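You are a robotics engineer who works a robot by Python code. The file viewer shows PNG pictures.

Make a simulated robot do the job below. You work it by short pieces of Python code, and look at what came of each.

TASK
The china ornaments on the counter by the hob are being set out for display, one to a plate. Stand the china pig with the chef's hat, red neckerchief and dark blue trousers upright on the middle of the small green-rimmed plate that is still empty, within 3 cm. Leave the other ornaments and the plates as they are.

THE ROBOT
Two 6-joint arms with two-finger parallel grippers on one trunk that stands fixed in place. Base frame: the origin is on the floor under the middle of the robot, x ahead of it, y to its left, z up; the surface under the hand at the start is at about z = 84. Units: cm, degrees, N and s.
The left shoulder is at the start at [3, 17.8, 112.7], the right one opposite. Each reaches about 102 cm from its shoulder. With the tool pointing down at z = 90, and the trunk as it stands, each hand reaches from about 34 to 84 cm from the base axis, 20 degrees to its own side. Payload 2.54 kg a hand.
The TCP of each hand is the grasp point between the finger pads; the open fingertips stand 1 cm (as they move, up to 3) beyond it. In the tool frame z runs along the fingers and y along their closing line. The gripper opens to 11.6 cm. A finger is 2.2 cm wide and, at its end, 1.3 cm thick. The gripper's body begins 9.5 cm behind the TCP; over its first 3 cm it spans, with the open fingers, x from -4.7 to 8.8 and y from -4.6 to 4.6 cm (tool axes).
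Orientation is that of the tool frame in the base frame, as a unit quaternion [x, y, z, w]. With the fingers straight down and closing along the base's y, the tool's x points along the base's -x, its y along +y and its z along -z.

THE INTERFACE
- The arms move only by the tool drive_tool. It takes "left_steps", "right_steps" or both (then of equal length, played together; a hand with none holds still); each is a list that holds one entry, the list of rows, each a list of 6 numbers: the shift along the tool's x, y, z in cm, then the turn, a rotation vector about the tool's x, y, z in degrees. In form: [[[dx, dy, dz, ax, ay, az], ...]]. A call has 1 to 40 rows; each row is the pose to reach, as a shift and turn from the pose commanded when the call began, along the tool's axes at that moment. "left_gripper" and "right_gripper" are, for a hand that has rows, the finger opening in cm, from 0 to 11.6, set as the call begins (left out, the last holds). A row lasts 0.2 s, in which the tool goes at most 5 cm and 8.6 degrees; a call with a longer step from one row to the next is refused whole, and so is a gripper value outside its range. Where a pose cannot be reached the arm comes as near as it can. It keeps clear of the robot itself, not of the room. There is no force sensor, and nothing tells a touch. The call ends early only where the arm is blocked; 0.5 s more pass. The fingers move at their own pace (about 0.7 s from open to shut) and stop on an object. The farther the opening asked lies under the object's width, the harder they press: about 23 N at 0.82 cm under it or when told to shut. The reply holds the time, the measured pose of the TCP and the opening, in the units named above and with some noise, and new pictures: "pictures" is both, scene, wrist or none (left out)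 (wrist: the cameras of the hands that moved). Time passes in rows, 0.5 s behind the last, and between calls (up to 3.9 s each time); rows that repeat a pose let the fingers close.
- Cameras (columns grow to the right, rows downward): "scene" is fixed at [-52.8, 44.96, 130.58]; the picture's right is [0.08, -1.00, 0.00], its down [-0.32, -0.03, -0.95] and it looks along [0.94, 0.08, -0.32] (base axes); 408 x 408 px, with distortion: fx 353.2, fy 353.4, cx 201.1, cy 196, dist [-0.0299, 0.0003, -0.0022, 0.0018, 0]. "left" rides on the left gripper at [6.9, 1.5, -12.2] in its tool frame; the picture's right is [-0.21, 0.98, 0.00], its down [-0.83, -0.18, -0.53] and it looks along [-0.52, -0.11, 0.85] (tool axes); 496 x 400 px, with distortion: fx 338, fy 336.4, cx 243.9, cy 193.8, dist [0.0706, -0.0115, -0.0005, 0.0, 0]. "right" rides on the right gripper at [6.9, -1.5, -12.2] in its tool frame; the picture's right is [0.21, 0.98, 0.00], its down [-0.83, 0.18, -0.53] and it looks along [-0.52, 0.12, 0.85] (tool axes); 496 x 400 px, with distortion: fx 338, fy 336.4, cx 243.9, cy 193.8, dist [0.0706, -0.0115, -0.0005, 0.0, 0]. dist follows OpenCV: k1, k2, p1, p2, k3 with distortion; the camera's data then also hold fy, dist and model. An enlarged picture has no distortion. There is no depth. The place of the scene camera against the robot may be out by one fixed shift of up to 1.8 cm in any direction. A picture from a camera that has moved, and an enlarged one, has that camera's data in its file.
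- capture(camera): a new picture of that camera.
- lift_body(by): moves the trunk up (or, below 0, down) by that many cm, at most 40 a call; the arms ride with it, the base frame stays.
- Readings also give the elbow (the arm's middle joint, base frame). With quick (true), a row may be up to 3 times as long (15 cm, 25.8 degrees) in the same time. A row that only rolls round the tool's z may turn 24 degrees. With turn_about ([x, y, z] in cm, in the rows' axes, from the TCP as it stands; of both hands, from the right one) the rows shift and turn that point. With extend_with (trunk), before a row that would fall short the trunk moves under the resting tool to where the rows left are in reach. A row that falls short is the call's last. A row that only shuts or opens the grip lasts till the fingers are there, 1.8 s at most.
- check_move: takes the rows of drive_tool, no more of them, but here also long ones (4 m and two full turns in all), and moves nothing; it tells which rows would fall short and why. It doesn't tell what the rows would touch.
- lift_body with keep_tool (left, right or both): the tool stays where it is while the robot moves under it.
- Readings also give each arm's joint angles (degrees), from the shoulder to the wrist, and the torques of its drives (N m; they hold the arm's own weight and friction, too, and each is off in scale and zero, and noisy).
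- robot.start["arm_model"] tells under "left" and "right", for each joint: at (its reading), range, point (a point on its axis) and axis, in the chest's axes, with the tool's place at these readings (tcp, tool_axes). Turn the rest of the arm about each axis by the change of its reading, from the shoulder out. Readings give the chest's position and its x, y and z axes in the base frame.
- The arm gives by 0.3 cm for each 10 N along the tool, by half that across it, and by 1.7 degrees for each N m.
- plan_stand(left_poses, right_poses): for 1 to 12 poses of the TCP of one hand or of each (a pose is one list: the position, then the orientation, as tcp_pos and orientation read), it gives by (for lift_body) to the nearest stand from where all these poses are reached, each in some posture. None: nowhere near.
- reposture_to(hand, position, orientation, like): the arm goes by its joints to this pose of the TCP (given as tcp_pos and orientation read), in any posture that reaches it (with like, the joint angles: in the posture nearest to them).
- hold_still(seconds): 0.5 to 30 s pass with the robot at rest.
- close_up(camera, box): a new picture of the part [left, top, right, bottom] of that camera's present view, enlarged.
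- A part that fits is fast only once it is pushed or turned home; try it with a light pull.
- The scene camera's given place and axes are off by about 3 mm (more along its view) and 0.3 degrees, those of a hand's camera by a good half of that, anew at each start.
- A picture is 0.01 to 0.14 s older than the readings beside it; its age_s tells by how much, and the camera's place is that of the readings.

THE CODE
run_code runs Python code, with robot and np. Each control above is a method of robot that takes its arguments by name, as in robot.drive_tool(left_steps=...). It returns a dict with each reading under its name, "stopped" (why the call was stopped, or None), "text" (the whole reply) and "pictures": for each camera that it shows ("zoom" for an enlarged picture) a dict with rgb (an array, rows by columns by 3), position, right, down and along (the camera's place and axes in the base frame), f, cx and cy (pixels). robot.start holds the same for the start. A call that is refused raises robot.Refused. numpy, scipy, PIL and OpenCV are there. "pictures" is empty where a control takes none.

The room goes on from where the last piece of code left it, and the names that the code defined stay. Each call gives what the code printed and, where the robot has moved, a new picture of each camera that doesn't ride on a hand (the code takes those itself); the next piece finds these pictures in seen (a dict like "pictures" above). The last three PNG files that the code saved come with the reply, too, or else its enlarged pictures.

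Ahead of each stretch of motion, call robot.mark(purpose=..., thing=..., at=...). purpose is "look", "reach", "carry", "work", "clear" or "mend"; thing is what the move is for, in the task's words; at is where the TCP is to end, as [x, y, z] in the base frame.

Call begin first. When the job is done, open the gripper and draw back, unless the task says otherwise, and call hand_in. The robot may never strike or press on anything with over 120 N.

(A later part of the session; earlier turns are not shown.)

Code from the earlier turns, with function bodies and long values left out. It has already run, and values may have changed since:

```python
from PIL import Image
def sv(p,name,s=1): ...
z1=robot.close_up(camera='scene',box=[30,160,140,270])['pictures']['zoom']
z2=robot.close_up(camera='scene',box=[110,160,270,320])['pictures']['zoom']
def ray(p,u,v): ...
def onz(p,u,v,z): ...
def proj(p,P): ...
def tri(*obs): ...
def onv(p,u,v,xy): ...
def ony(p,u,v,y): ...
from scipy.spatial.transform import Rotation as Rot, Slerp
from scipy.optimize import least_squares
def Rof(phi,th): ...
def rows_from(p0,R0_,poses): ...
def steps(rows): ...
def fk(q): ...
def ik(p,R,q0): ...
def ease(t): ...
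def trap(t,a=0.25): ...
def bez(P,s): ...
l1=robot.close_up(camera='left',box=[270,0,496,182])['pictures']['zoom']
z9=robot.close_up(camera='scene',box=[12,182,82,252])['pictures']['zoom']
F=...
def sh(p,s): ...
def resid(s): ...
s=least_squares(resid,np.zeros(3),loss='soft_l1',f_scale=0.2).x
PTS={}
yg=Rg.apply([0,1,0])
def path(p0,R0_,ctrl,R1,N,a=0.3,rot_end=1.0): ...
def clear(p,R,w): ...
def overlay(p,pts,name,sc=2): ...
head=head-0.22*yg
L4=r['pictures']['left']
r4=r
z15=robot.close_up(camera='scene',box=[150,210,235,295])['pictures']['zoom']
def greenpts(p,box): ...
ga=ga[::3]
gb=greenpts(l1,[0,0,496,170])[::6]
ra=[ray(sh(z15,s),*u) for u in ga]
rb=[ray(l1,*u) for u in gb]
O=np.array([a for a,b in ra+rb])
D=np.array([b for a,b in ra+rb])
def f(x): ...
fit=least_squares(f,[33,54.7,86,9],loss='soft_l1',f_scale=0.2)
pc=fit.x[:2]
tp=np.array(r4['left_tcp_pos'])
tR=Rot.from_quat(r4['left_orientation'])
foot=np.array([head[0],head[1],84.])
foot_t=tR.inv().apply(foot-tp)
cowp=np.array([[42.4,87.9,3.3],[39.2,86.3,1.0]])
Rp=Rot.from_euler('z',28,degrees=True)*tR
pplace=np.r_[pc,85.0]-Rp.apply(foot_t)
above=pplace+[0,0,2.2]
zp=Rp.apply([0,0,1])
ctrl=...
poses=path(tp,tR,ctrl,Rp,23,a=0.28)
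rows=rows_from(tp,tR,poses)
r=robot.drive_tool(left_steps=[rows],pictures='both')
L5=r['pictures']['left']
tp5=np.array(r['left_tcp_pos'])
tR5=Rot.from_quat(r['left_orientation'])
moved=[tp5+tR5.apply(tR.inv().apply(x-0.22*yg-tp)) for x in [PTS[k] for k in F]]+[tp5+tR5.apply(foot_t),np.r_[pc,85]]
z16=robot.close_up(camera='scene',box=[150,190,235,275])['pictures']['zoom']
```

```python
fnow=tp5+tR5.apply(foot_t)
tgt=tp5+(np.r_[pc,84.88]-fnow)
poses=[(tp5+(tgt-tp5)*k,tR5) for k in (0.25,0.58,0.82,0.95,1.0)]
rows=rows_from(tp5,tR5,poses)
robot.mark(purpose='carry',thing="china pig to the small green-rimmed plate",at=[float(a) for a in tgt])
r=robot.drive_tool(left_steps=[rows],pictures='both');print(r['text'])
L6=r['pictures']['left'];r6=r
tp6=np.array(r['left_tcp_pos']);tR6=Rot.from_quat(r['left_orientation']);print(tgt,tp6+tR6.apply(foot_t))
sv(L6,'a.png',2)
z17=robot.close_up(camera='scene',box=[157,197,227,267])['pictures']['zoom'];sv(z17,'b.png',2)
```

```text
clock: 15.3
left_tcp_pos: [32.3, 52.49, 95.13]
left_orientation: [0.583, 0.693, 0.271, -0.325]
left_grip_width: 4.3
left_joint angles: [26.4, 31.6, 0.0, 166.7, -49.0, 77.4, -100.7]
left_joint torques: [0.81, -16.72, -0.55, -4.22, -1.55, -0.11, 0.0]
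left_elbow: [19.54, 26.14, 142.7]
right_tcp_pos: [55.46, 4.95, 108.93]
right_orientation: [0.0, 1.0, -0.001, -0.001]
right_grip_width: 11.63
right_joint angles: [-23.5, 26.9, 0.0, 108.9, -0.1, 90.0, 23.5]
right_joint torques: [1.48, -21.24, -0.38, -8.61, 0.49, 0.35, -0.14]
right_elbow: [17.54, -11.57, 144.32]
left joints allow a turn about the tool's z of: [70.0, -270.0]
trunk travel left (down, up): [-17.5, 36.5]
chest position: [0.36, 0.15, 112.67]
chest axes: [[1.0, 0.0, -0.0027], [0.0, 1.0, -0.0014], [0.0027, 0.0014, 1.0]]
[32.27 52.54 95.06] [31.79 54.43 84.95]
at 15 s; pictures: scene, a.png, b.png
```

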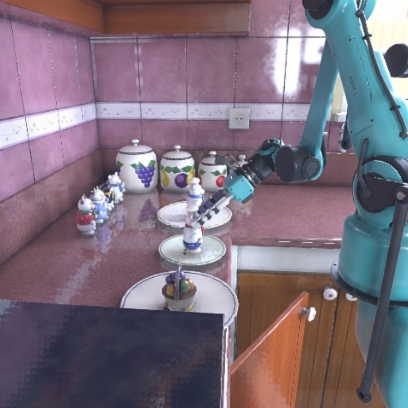

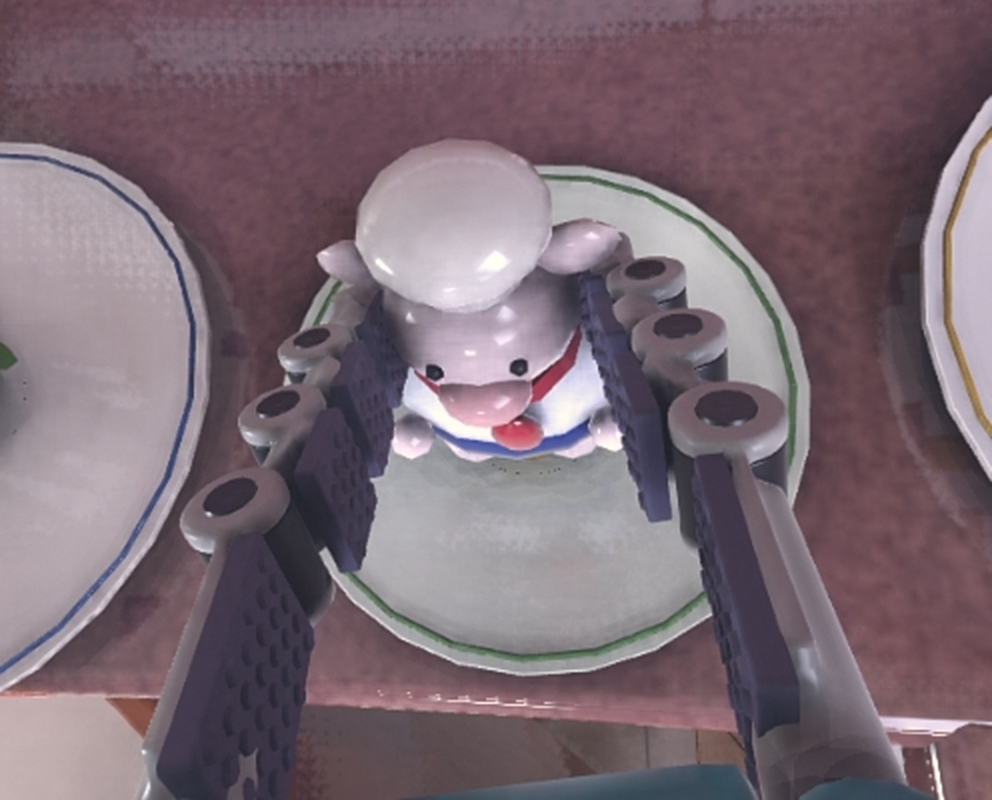

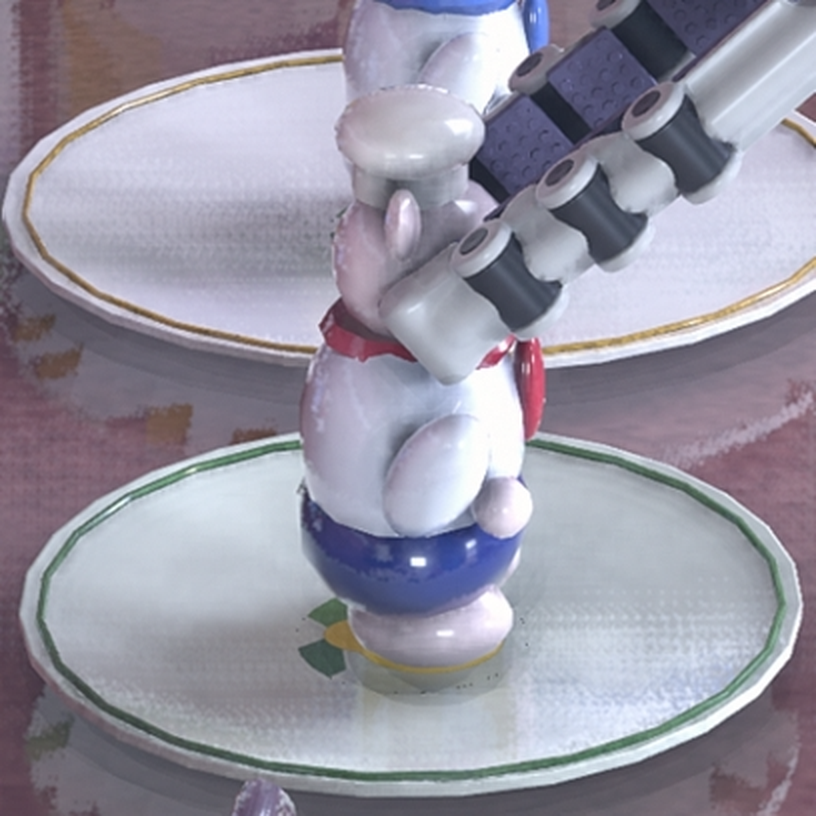

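```python
l6=robot.close_up(camera='left',box=[215,195,315,275])['pictures']['zoom'];sv(l6,'a.png',2)
gc=greenpts(L6,[130,70,410,340]);gc=gc[gc[:,0]>135]
rc=[ray(L6,*u) for u in gc]
O=np.array([a for a,b in ra+rc]);D=np.array([b for a,b in ra+rc])
fit2=least_squares(f,[32,54.5,86,8.5],loss='soft_l1',f_scale=0.15);print('rim',fit2.x,np.median(abs(fit2.fun)),len(gc))
print('floor',onv(sh(z15,s),406/2,399/2,fit2.x[:2]))
fp=tp6+tR6.apply(foot_t)
print('near foot centre',onv(sh(z17,s),431/2,629/2,[fp[0]-1.45,fp[1]-0.5]))
print('puff now',tri((sh(z17,s),410/2,132/2),(L6,454/2,225/2)),'puff before',tri((sh(z9,s),353/2,214/2),(L4,454/2,225/2)))
print('pear front edge',onz(L5,540/2,476/2,84.95),onz(L6,535/2,461/2,84.95))
for k in range(2): print(robot.capture(camera='scene').get('left_joint torques'))
```

```text
rim [31.99 54.57 86.04  8.48] 0.05334720211044619 97
floor [31.98 54.63 84.82]
near foot centre [30.33 53.97 85.93]
puff now (array([31.94, 54.5 , 97.31]), [0.04, 0.04]) puff before (array([36.93, 97.95, 96.46]), [0.01, 0.01])
pear front edge [32.19 52.36 84.95] [32.23 52.35 84.95]
None
None
at 15 s; pictures: a.png
```

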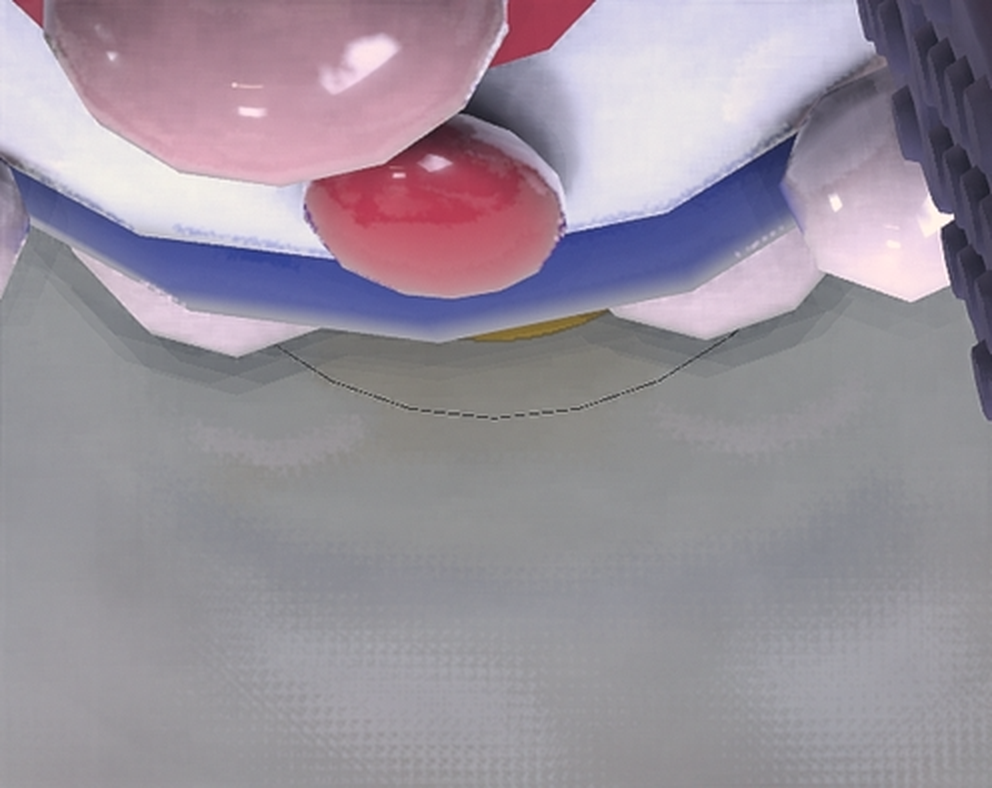

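```python
tgt2=tp6+[0,0,-0.25]
rows=rows_from(tp6,tR6,[(tp6+[0,0,-0.15],tR6),(tgt2,tR6)])
chk=robot.check_move(left_steps=[rows])['text'];print(chk)
if 'every row is in reach' in chk:
    robot.mark(purpose='carry',thing="china pig to the small green-rimmed plate",at=[float(a) for a in tgt2])
    r=robot.drive_tool(left_steps=[rows],pictures='both');print(r['text']);r7=r
    sv(r['pictures']['left'],'a.png',2)
    z18=robot.close_up(camera='scene',box=[157,197,227,267])['pictures']['zoom'];sv(z18,'b.png',2)
```

```text
every row is in reach
clock: 16.3
left_tcp_pos: [32.36, 52.64, 94.84]
left_orientation: [0.583, 0.693, 0.271, -0.325]
left_grip_width: 4.3
left_joint angles: [26.5, 32.1, 0.0, 167.0, -49.0, 77.4, -100.7]
left_joint torques: [0.92, -18.12, -0.65, -4.53, -1.57, -0.23, -0.06]
left_elbow: [19.73, 26.23, 142.57]
right_tcp_pos: [55.47, 4.95, 108.92]
right_orientation: [0.0, 1.0, -0.001, -0.001]
right_grip_width: 11.63
right_joint angles: [-23.5, 26.9, 0.0, 108.9, -0.1, 90.0, 23.5]
right_joint torques: [0.04, -21.22, -0.18, -8.84, 0.52, 0.37, -0.11]
right_elbow: [17.54, -11.57, 144.32]
left joints allow a turn about the tool's z of: [70.0, -270.0]
trunk travel left (down, up): [-17.5, 36.5]
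chest position: [0.36, 0.15, 112.67]
chest axes: [[1.0, 0.0, -0.0027], [0.0, 1.0, -0.0014], [0.0027, 0.0014, 1.0]]
at 16 s; pictures: scene, a.png, b.png
```

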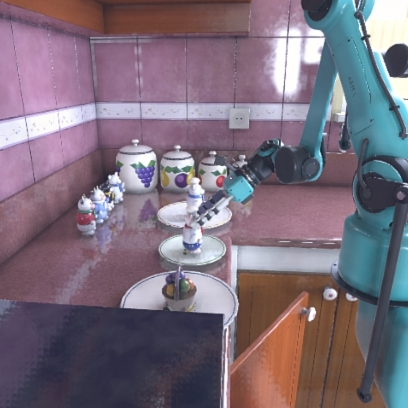

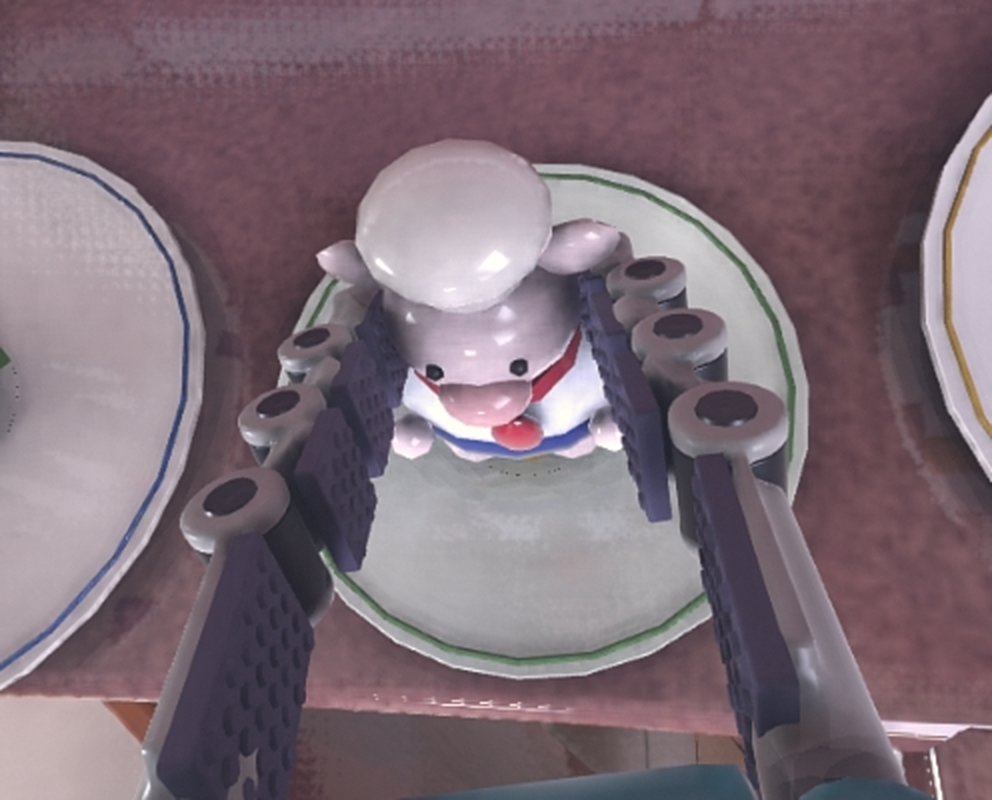

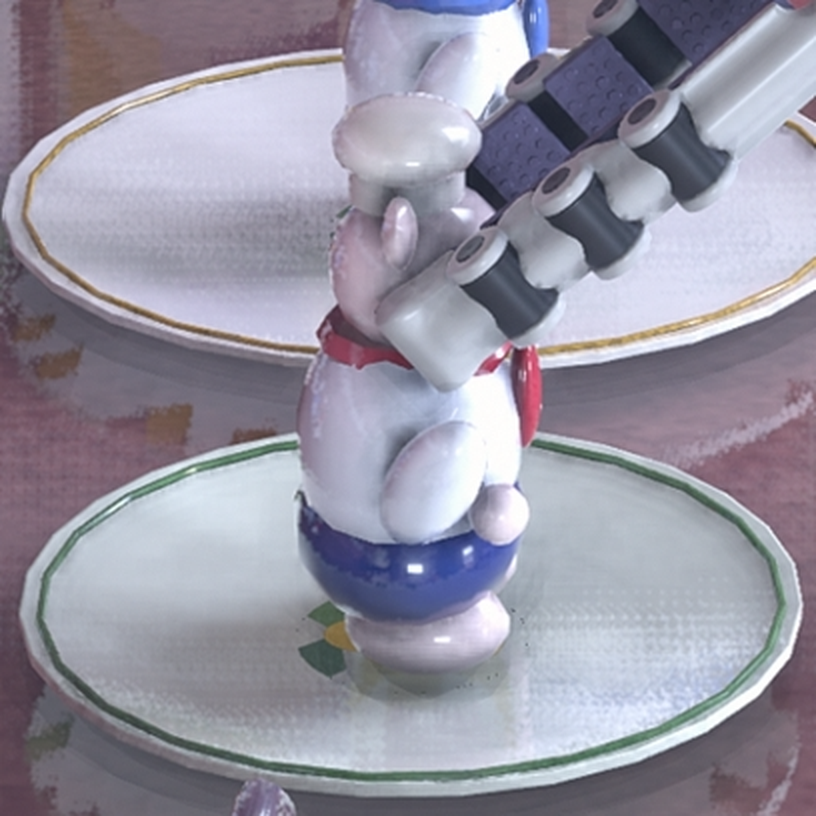

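```python
tp7=np.array(r7['left_tcp_pos']);tR7=Rot.from_quat(r7['left_orientation']);zp=tR7.apply([0,0,1])
pend=tp7-12*zp+[0,0,5]
robot.mark(purpose='clear',thing="china pig on the small green-rimmed plate",at=[float(a) for a in pend])
r=robot.drive_tool(left_steps=[[[0,0,0,0,0,0]]],left_gripper=8.5,pictures='both');print(r['text']);r8=r
sv(r['pictures']['left'],'a.png',2)
z19=robot.close_up(camera='scene',box=[157,197,227,267])['pictures']['zoom'];sv(z19,'b.png',2)
```

```text
clock: 17.2
left_tcp_pos: [32.35, 52.63, 94.85]
left_orientation: [0.581, 0.696, 0.269, -0.326]
left_grip_width: 8.48
left_joint angles: [26.4, 32.1, 0.0, 166.6, -48.9, 77.8, -100.5]
left_joint torques: [0.5, -16.97, -0.65, -3.99, -1.4, -0.11, -0.02]
left_elbow: [19.94, 26.08, 142.56]
right_tcp_pos: [55.46, 4.95, 108.92]
right_orientation: [0.0, 1.0, -0.001, -0.001]
right_grip_width: 11.63
right_joint angles: [-23.5, 26.9, 0.0, 108.9, -0.1, 90.0, 23.5]
right_joint torques: [0.57, -21.42, -0.44, -8.55, 0.5, 0.3, -0.15]
right_elbow: [17.54, -11.57, 144.32]
left joints allow a turn about the tool's z of: [70.0, -270.0]
trunk travel left (down, up): [-17.5, 36.5]
chest position: [0.35, 0.14, 112.67]
chest axes: [[1.0, 0.0, -0.0027], [0.0, 1.0, -0.0013], [0.0027, 0.0013, 1.0]]
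at 17 s; pictures: scene, a.png, b.png
```

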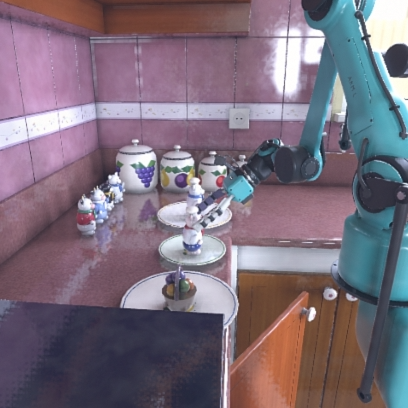

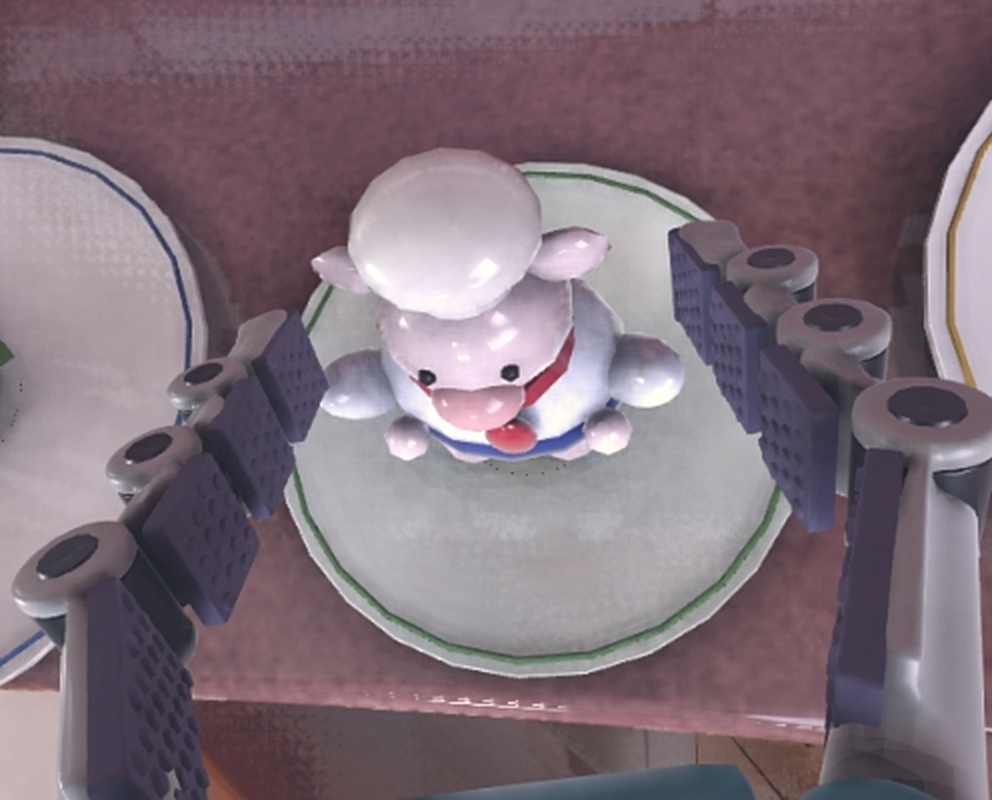

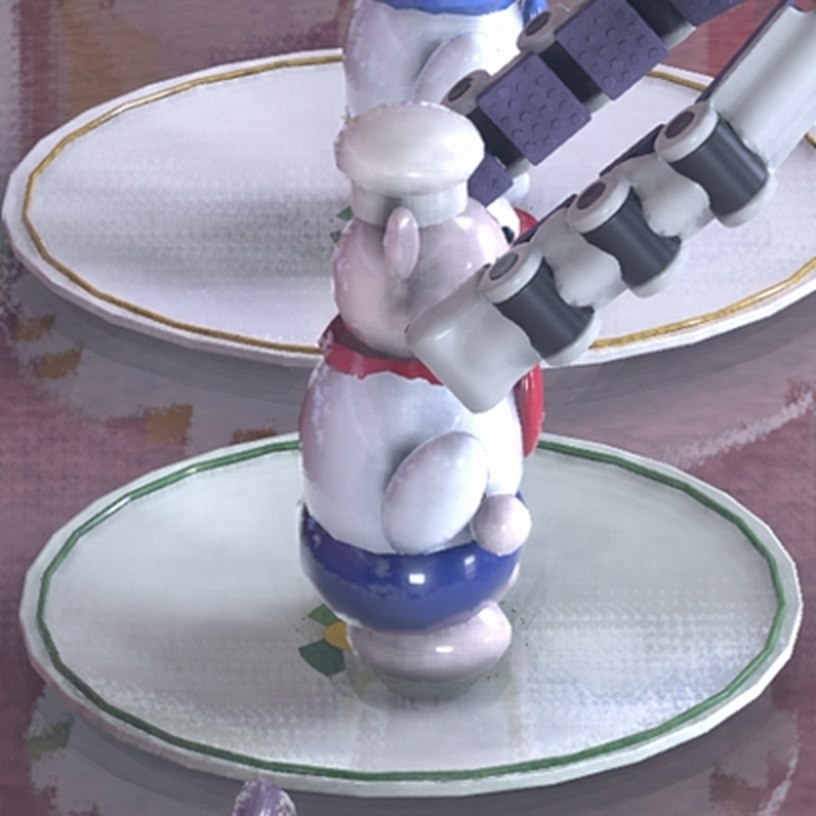

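```python
tp8=np.array(r8['left_tcp_pos']);tR8=Rot.from_quat(r8['left_orientation']);zp=tR8.apply([0,0,1])
pend=tp8-12*zp+[0,0,5]
poses=path(tp8,tR8,[tp8-8*zp,pend],tR8,8)
rows=rows_from(tp8,tR8,poses);print(steps(rows))
chk=robot.check_move(left_steps=[rows])['text'];print(chk)
if 'every row is in reach' in chk:
    robot.mark(purpose='clear',thing="china pig on the small green-rimmed plate",at=[float(a) for a in pend])
    r=robot.drive_tool(left_steps=[rows],left_gripper=11.6,pictures='both');print(r['text']);r9=r
    L9=r['pictures']['left'];S9=r['pictures']['scene']
    overlay(L9,[np.r_[fit2.x[:2],84.6],np.r_[fit2.x[:2],96.9]],'a.png')
    z20=robot.close_up(camera='scene',box=[110,160,270,320])['pictures']['zoom']
    z21=robot.close_up(camera='scene',box=[30,160,140,270])['pictures']['zoom']
    Image.fromarray(np.vstack([np.hstack([z1['rgb'],z21['rgb']]),np.hstack([z2['rgb'],z20['rgb']])]).astype(np.uint8)).save('b.png')
    z22=robot.close_up(camera='scene',box=[157,197,227,267])['pictures']['zoom'];sv(z22,'c.png',2)
```

```text
(np.float64(2.8293936514219182), np.float64(0.0))
every row is in reach
clock: 19.2
left_tcp_pos: [34.02, 43.55, 107.37]
left_orientation: [0.581, 0.696, 0.269, -0.326]
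left_grip_width: 11.56
left_joint angles: [11.8, 5.4, 0.0, 138.6, -49.9, 89.1, -91.0]
left_joint torques: [0.32, -12.57, -0.42, -8.31, -1.5, 0.14, 0.06]
left_elbow: [6.22, 18.39, 147.85]
right_tcp_pos: [55.47, 4.94, 108.92]
right_orientation: [0.0, 1.0, -0.001, -0.001]
right_grip_width: 11.63
right_joint angles: [-23.5, 27.0, 0.0, 108.9, -0.1, 90.0, 23.5]
right_joint torques: [1.13, -21.41, -0.42, -9.08, 0.48, 0.27, -0.08]
right_elbow: [17.54, -11.57, 144.32]
left joints allow a turn about the tool's z of: [80.0, -260.0]
trunk travel left (down, up): [-17.5, 36.5]
chest position: [0.33, 0.1, 112.67]
chest axes: [[1.0, 0.0, -0.0025], [0.0, 1.0, -0.0009], [0.0025, 0.0009, 1.0]]
at 19 s; pictures: scene, a.png, b.png, c.png
```

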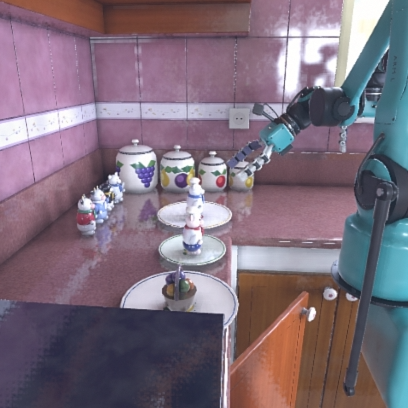

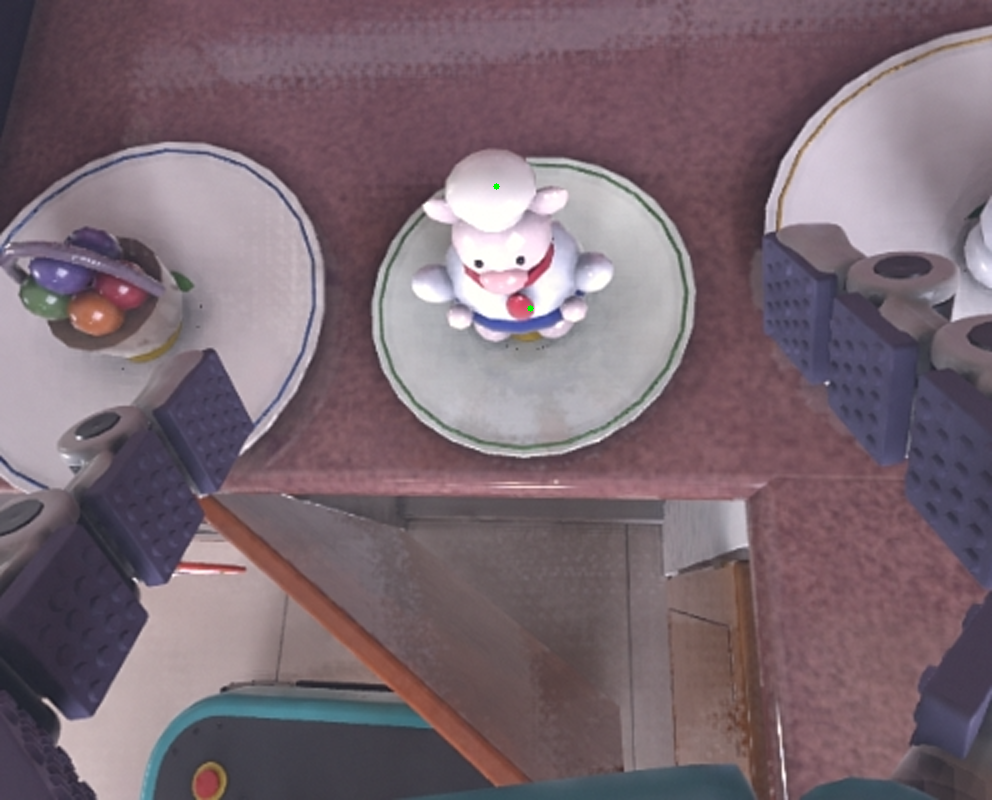

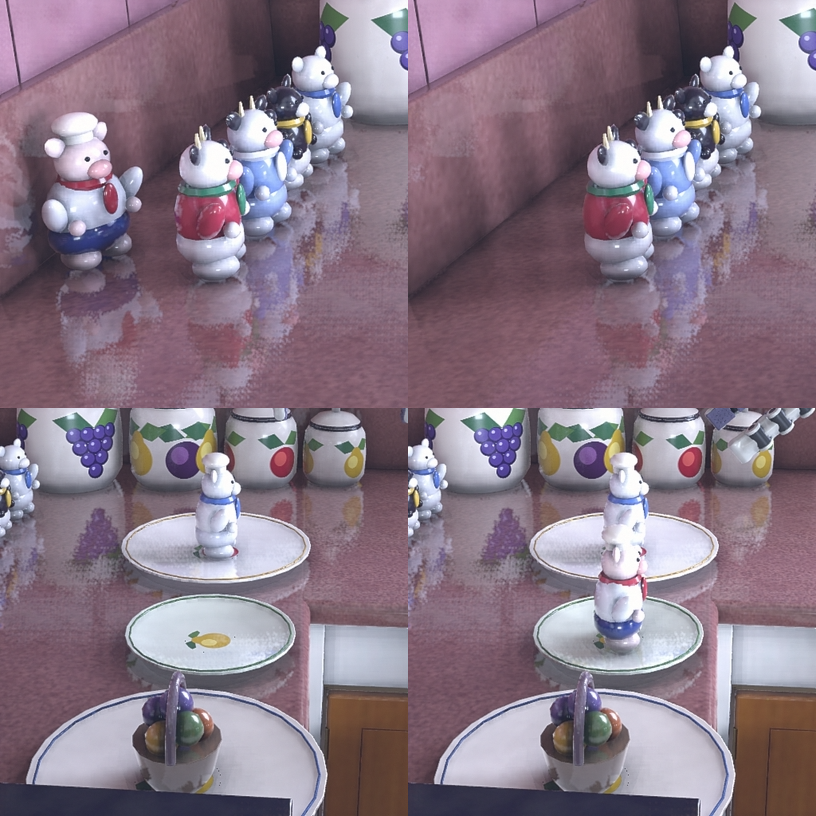

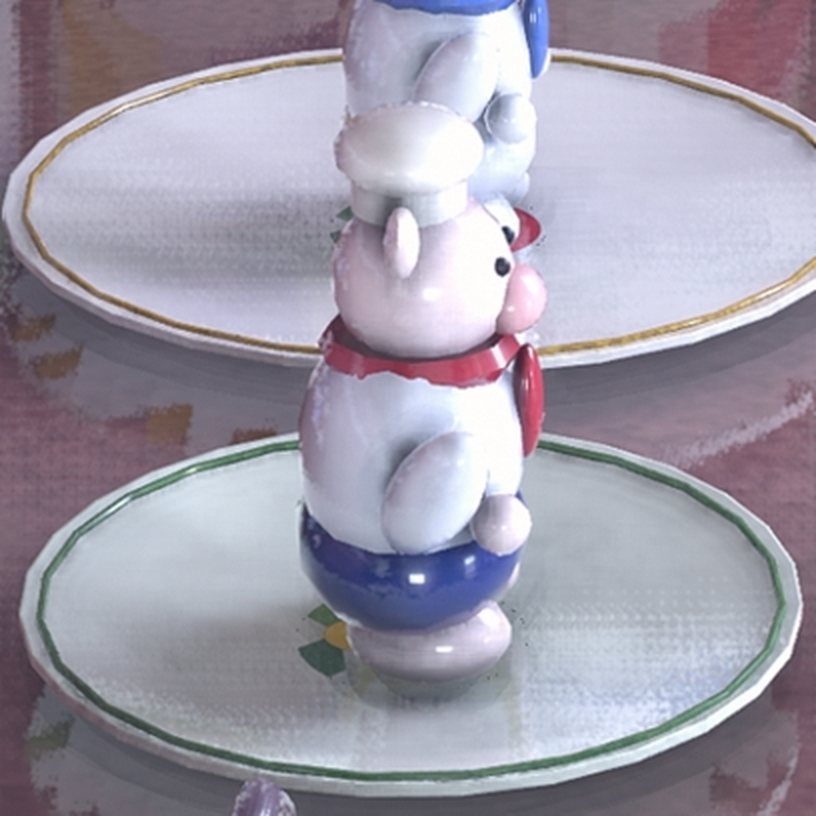

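Request:
hand_in()

```text
Handed in.
```

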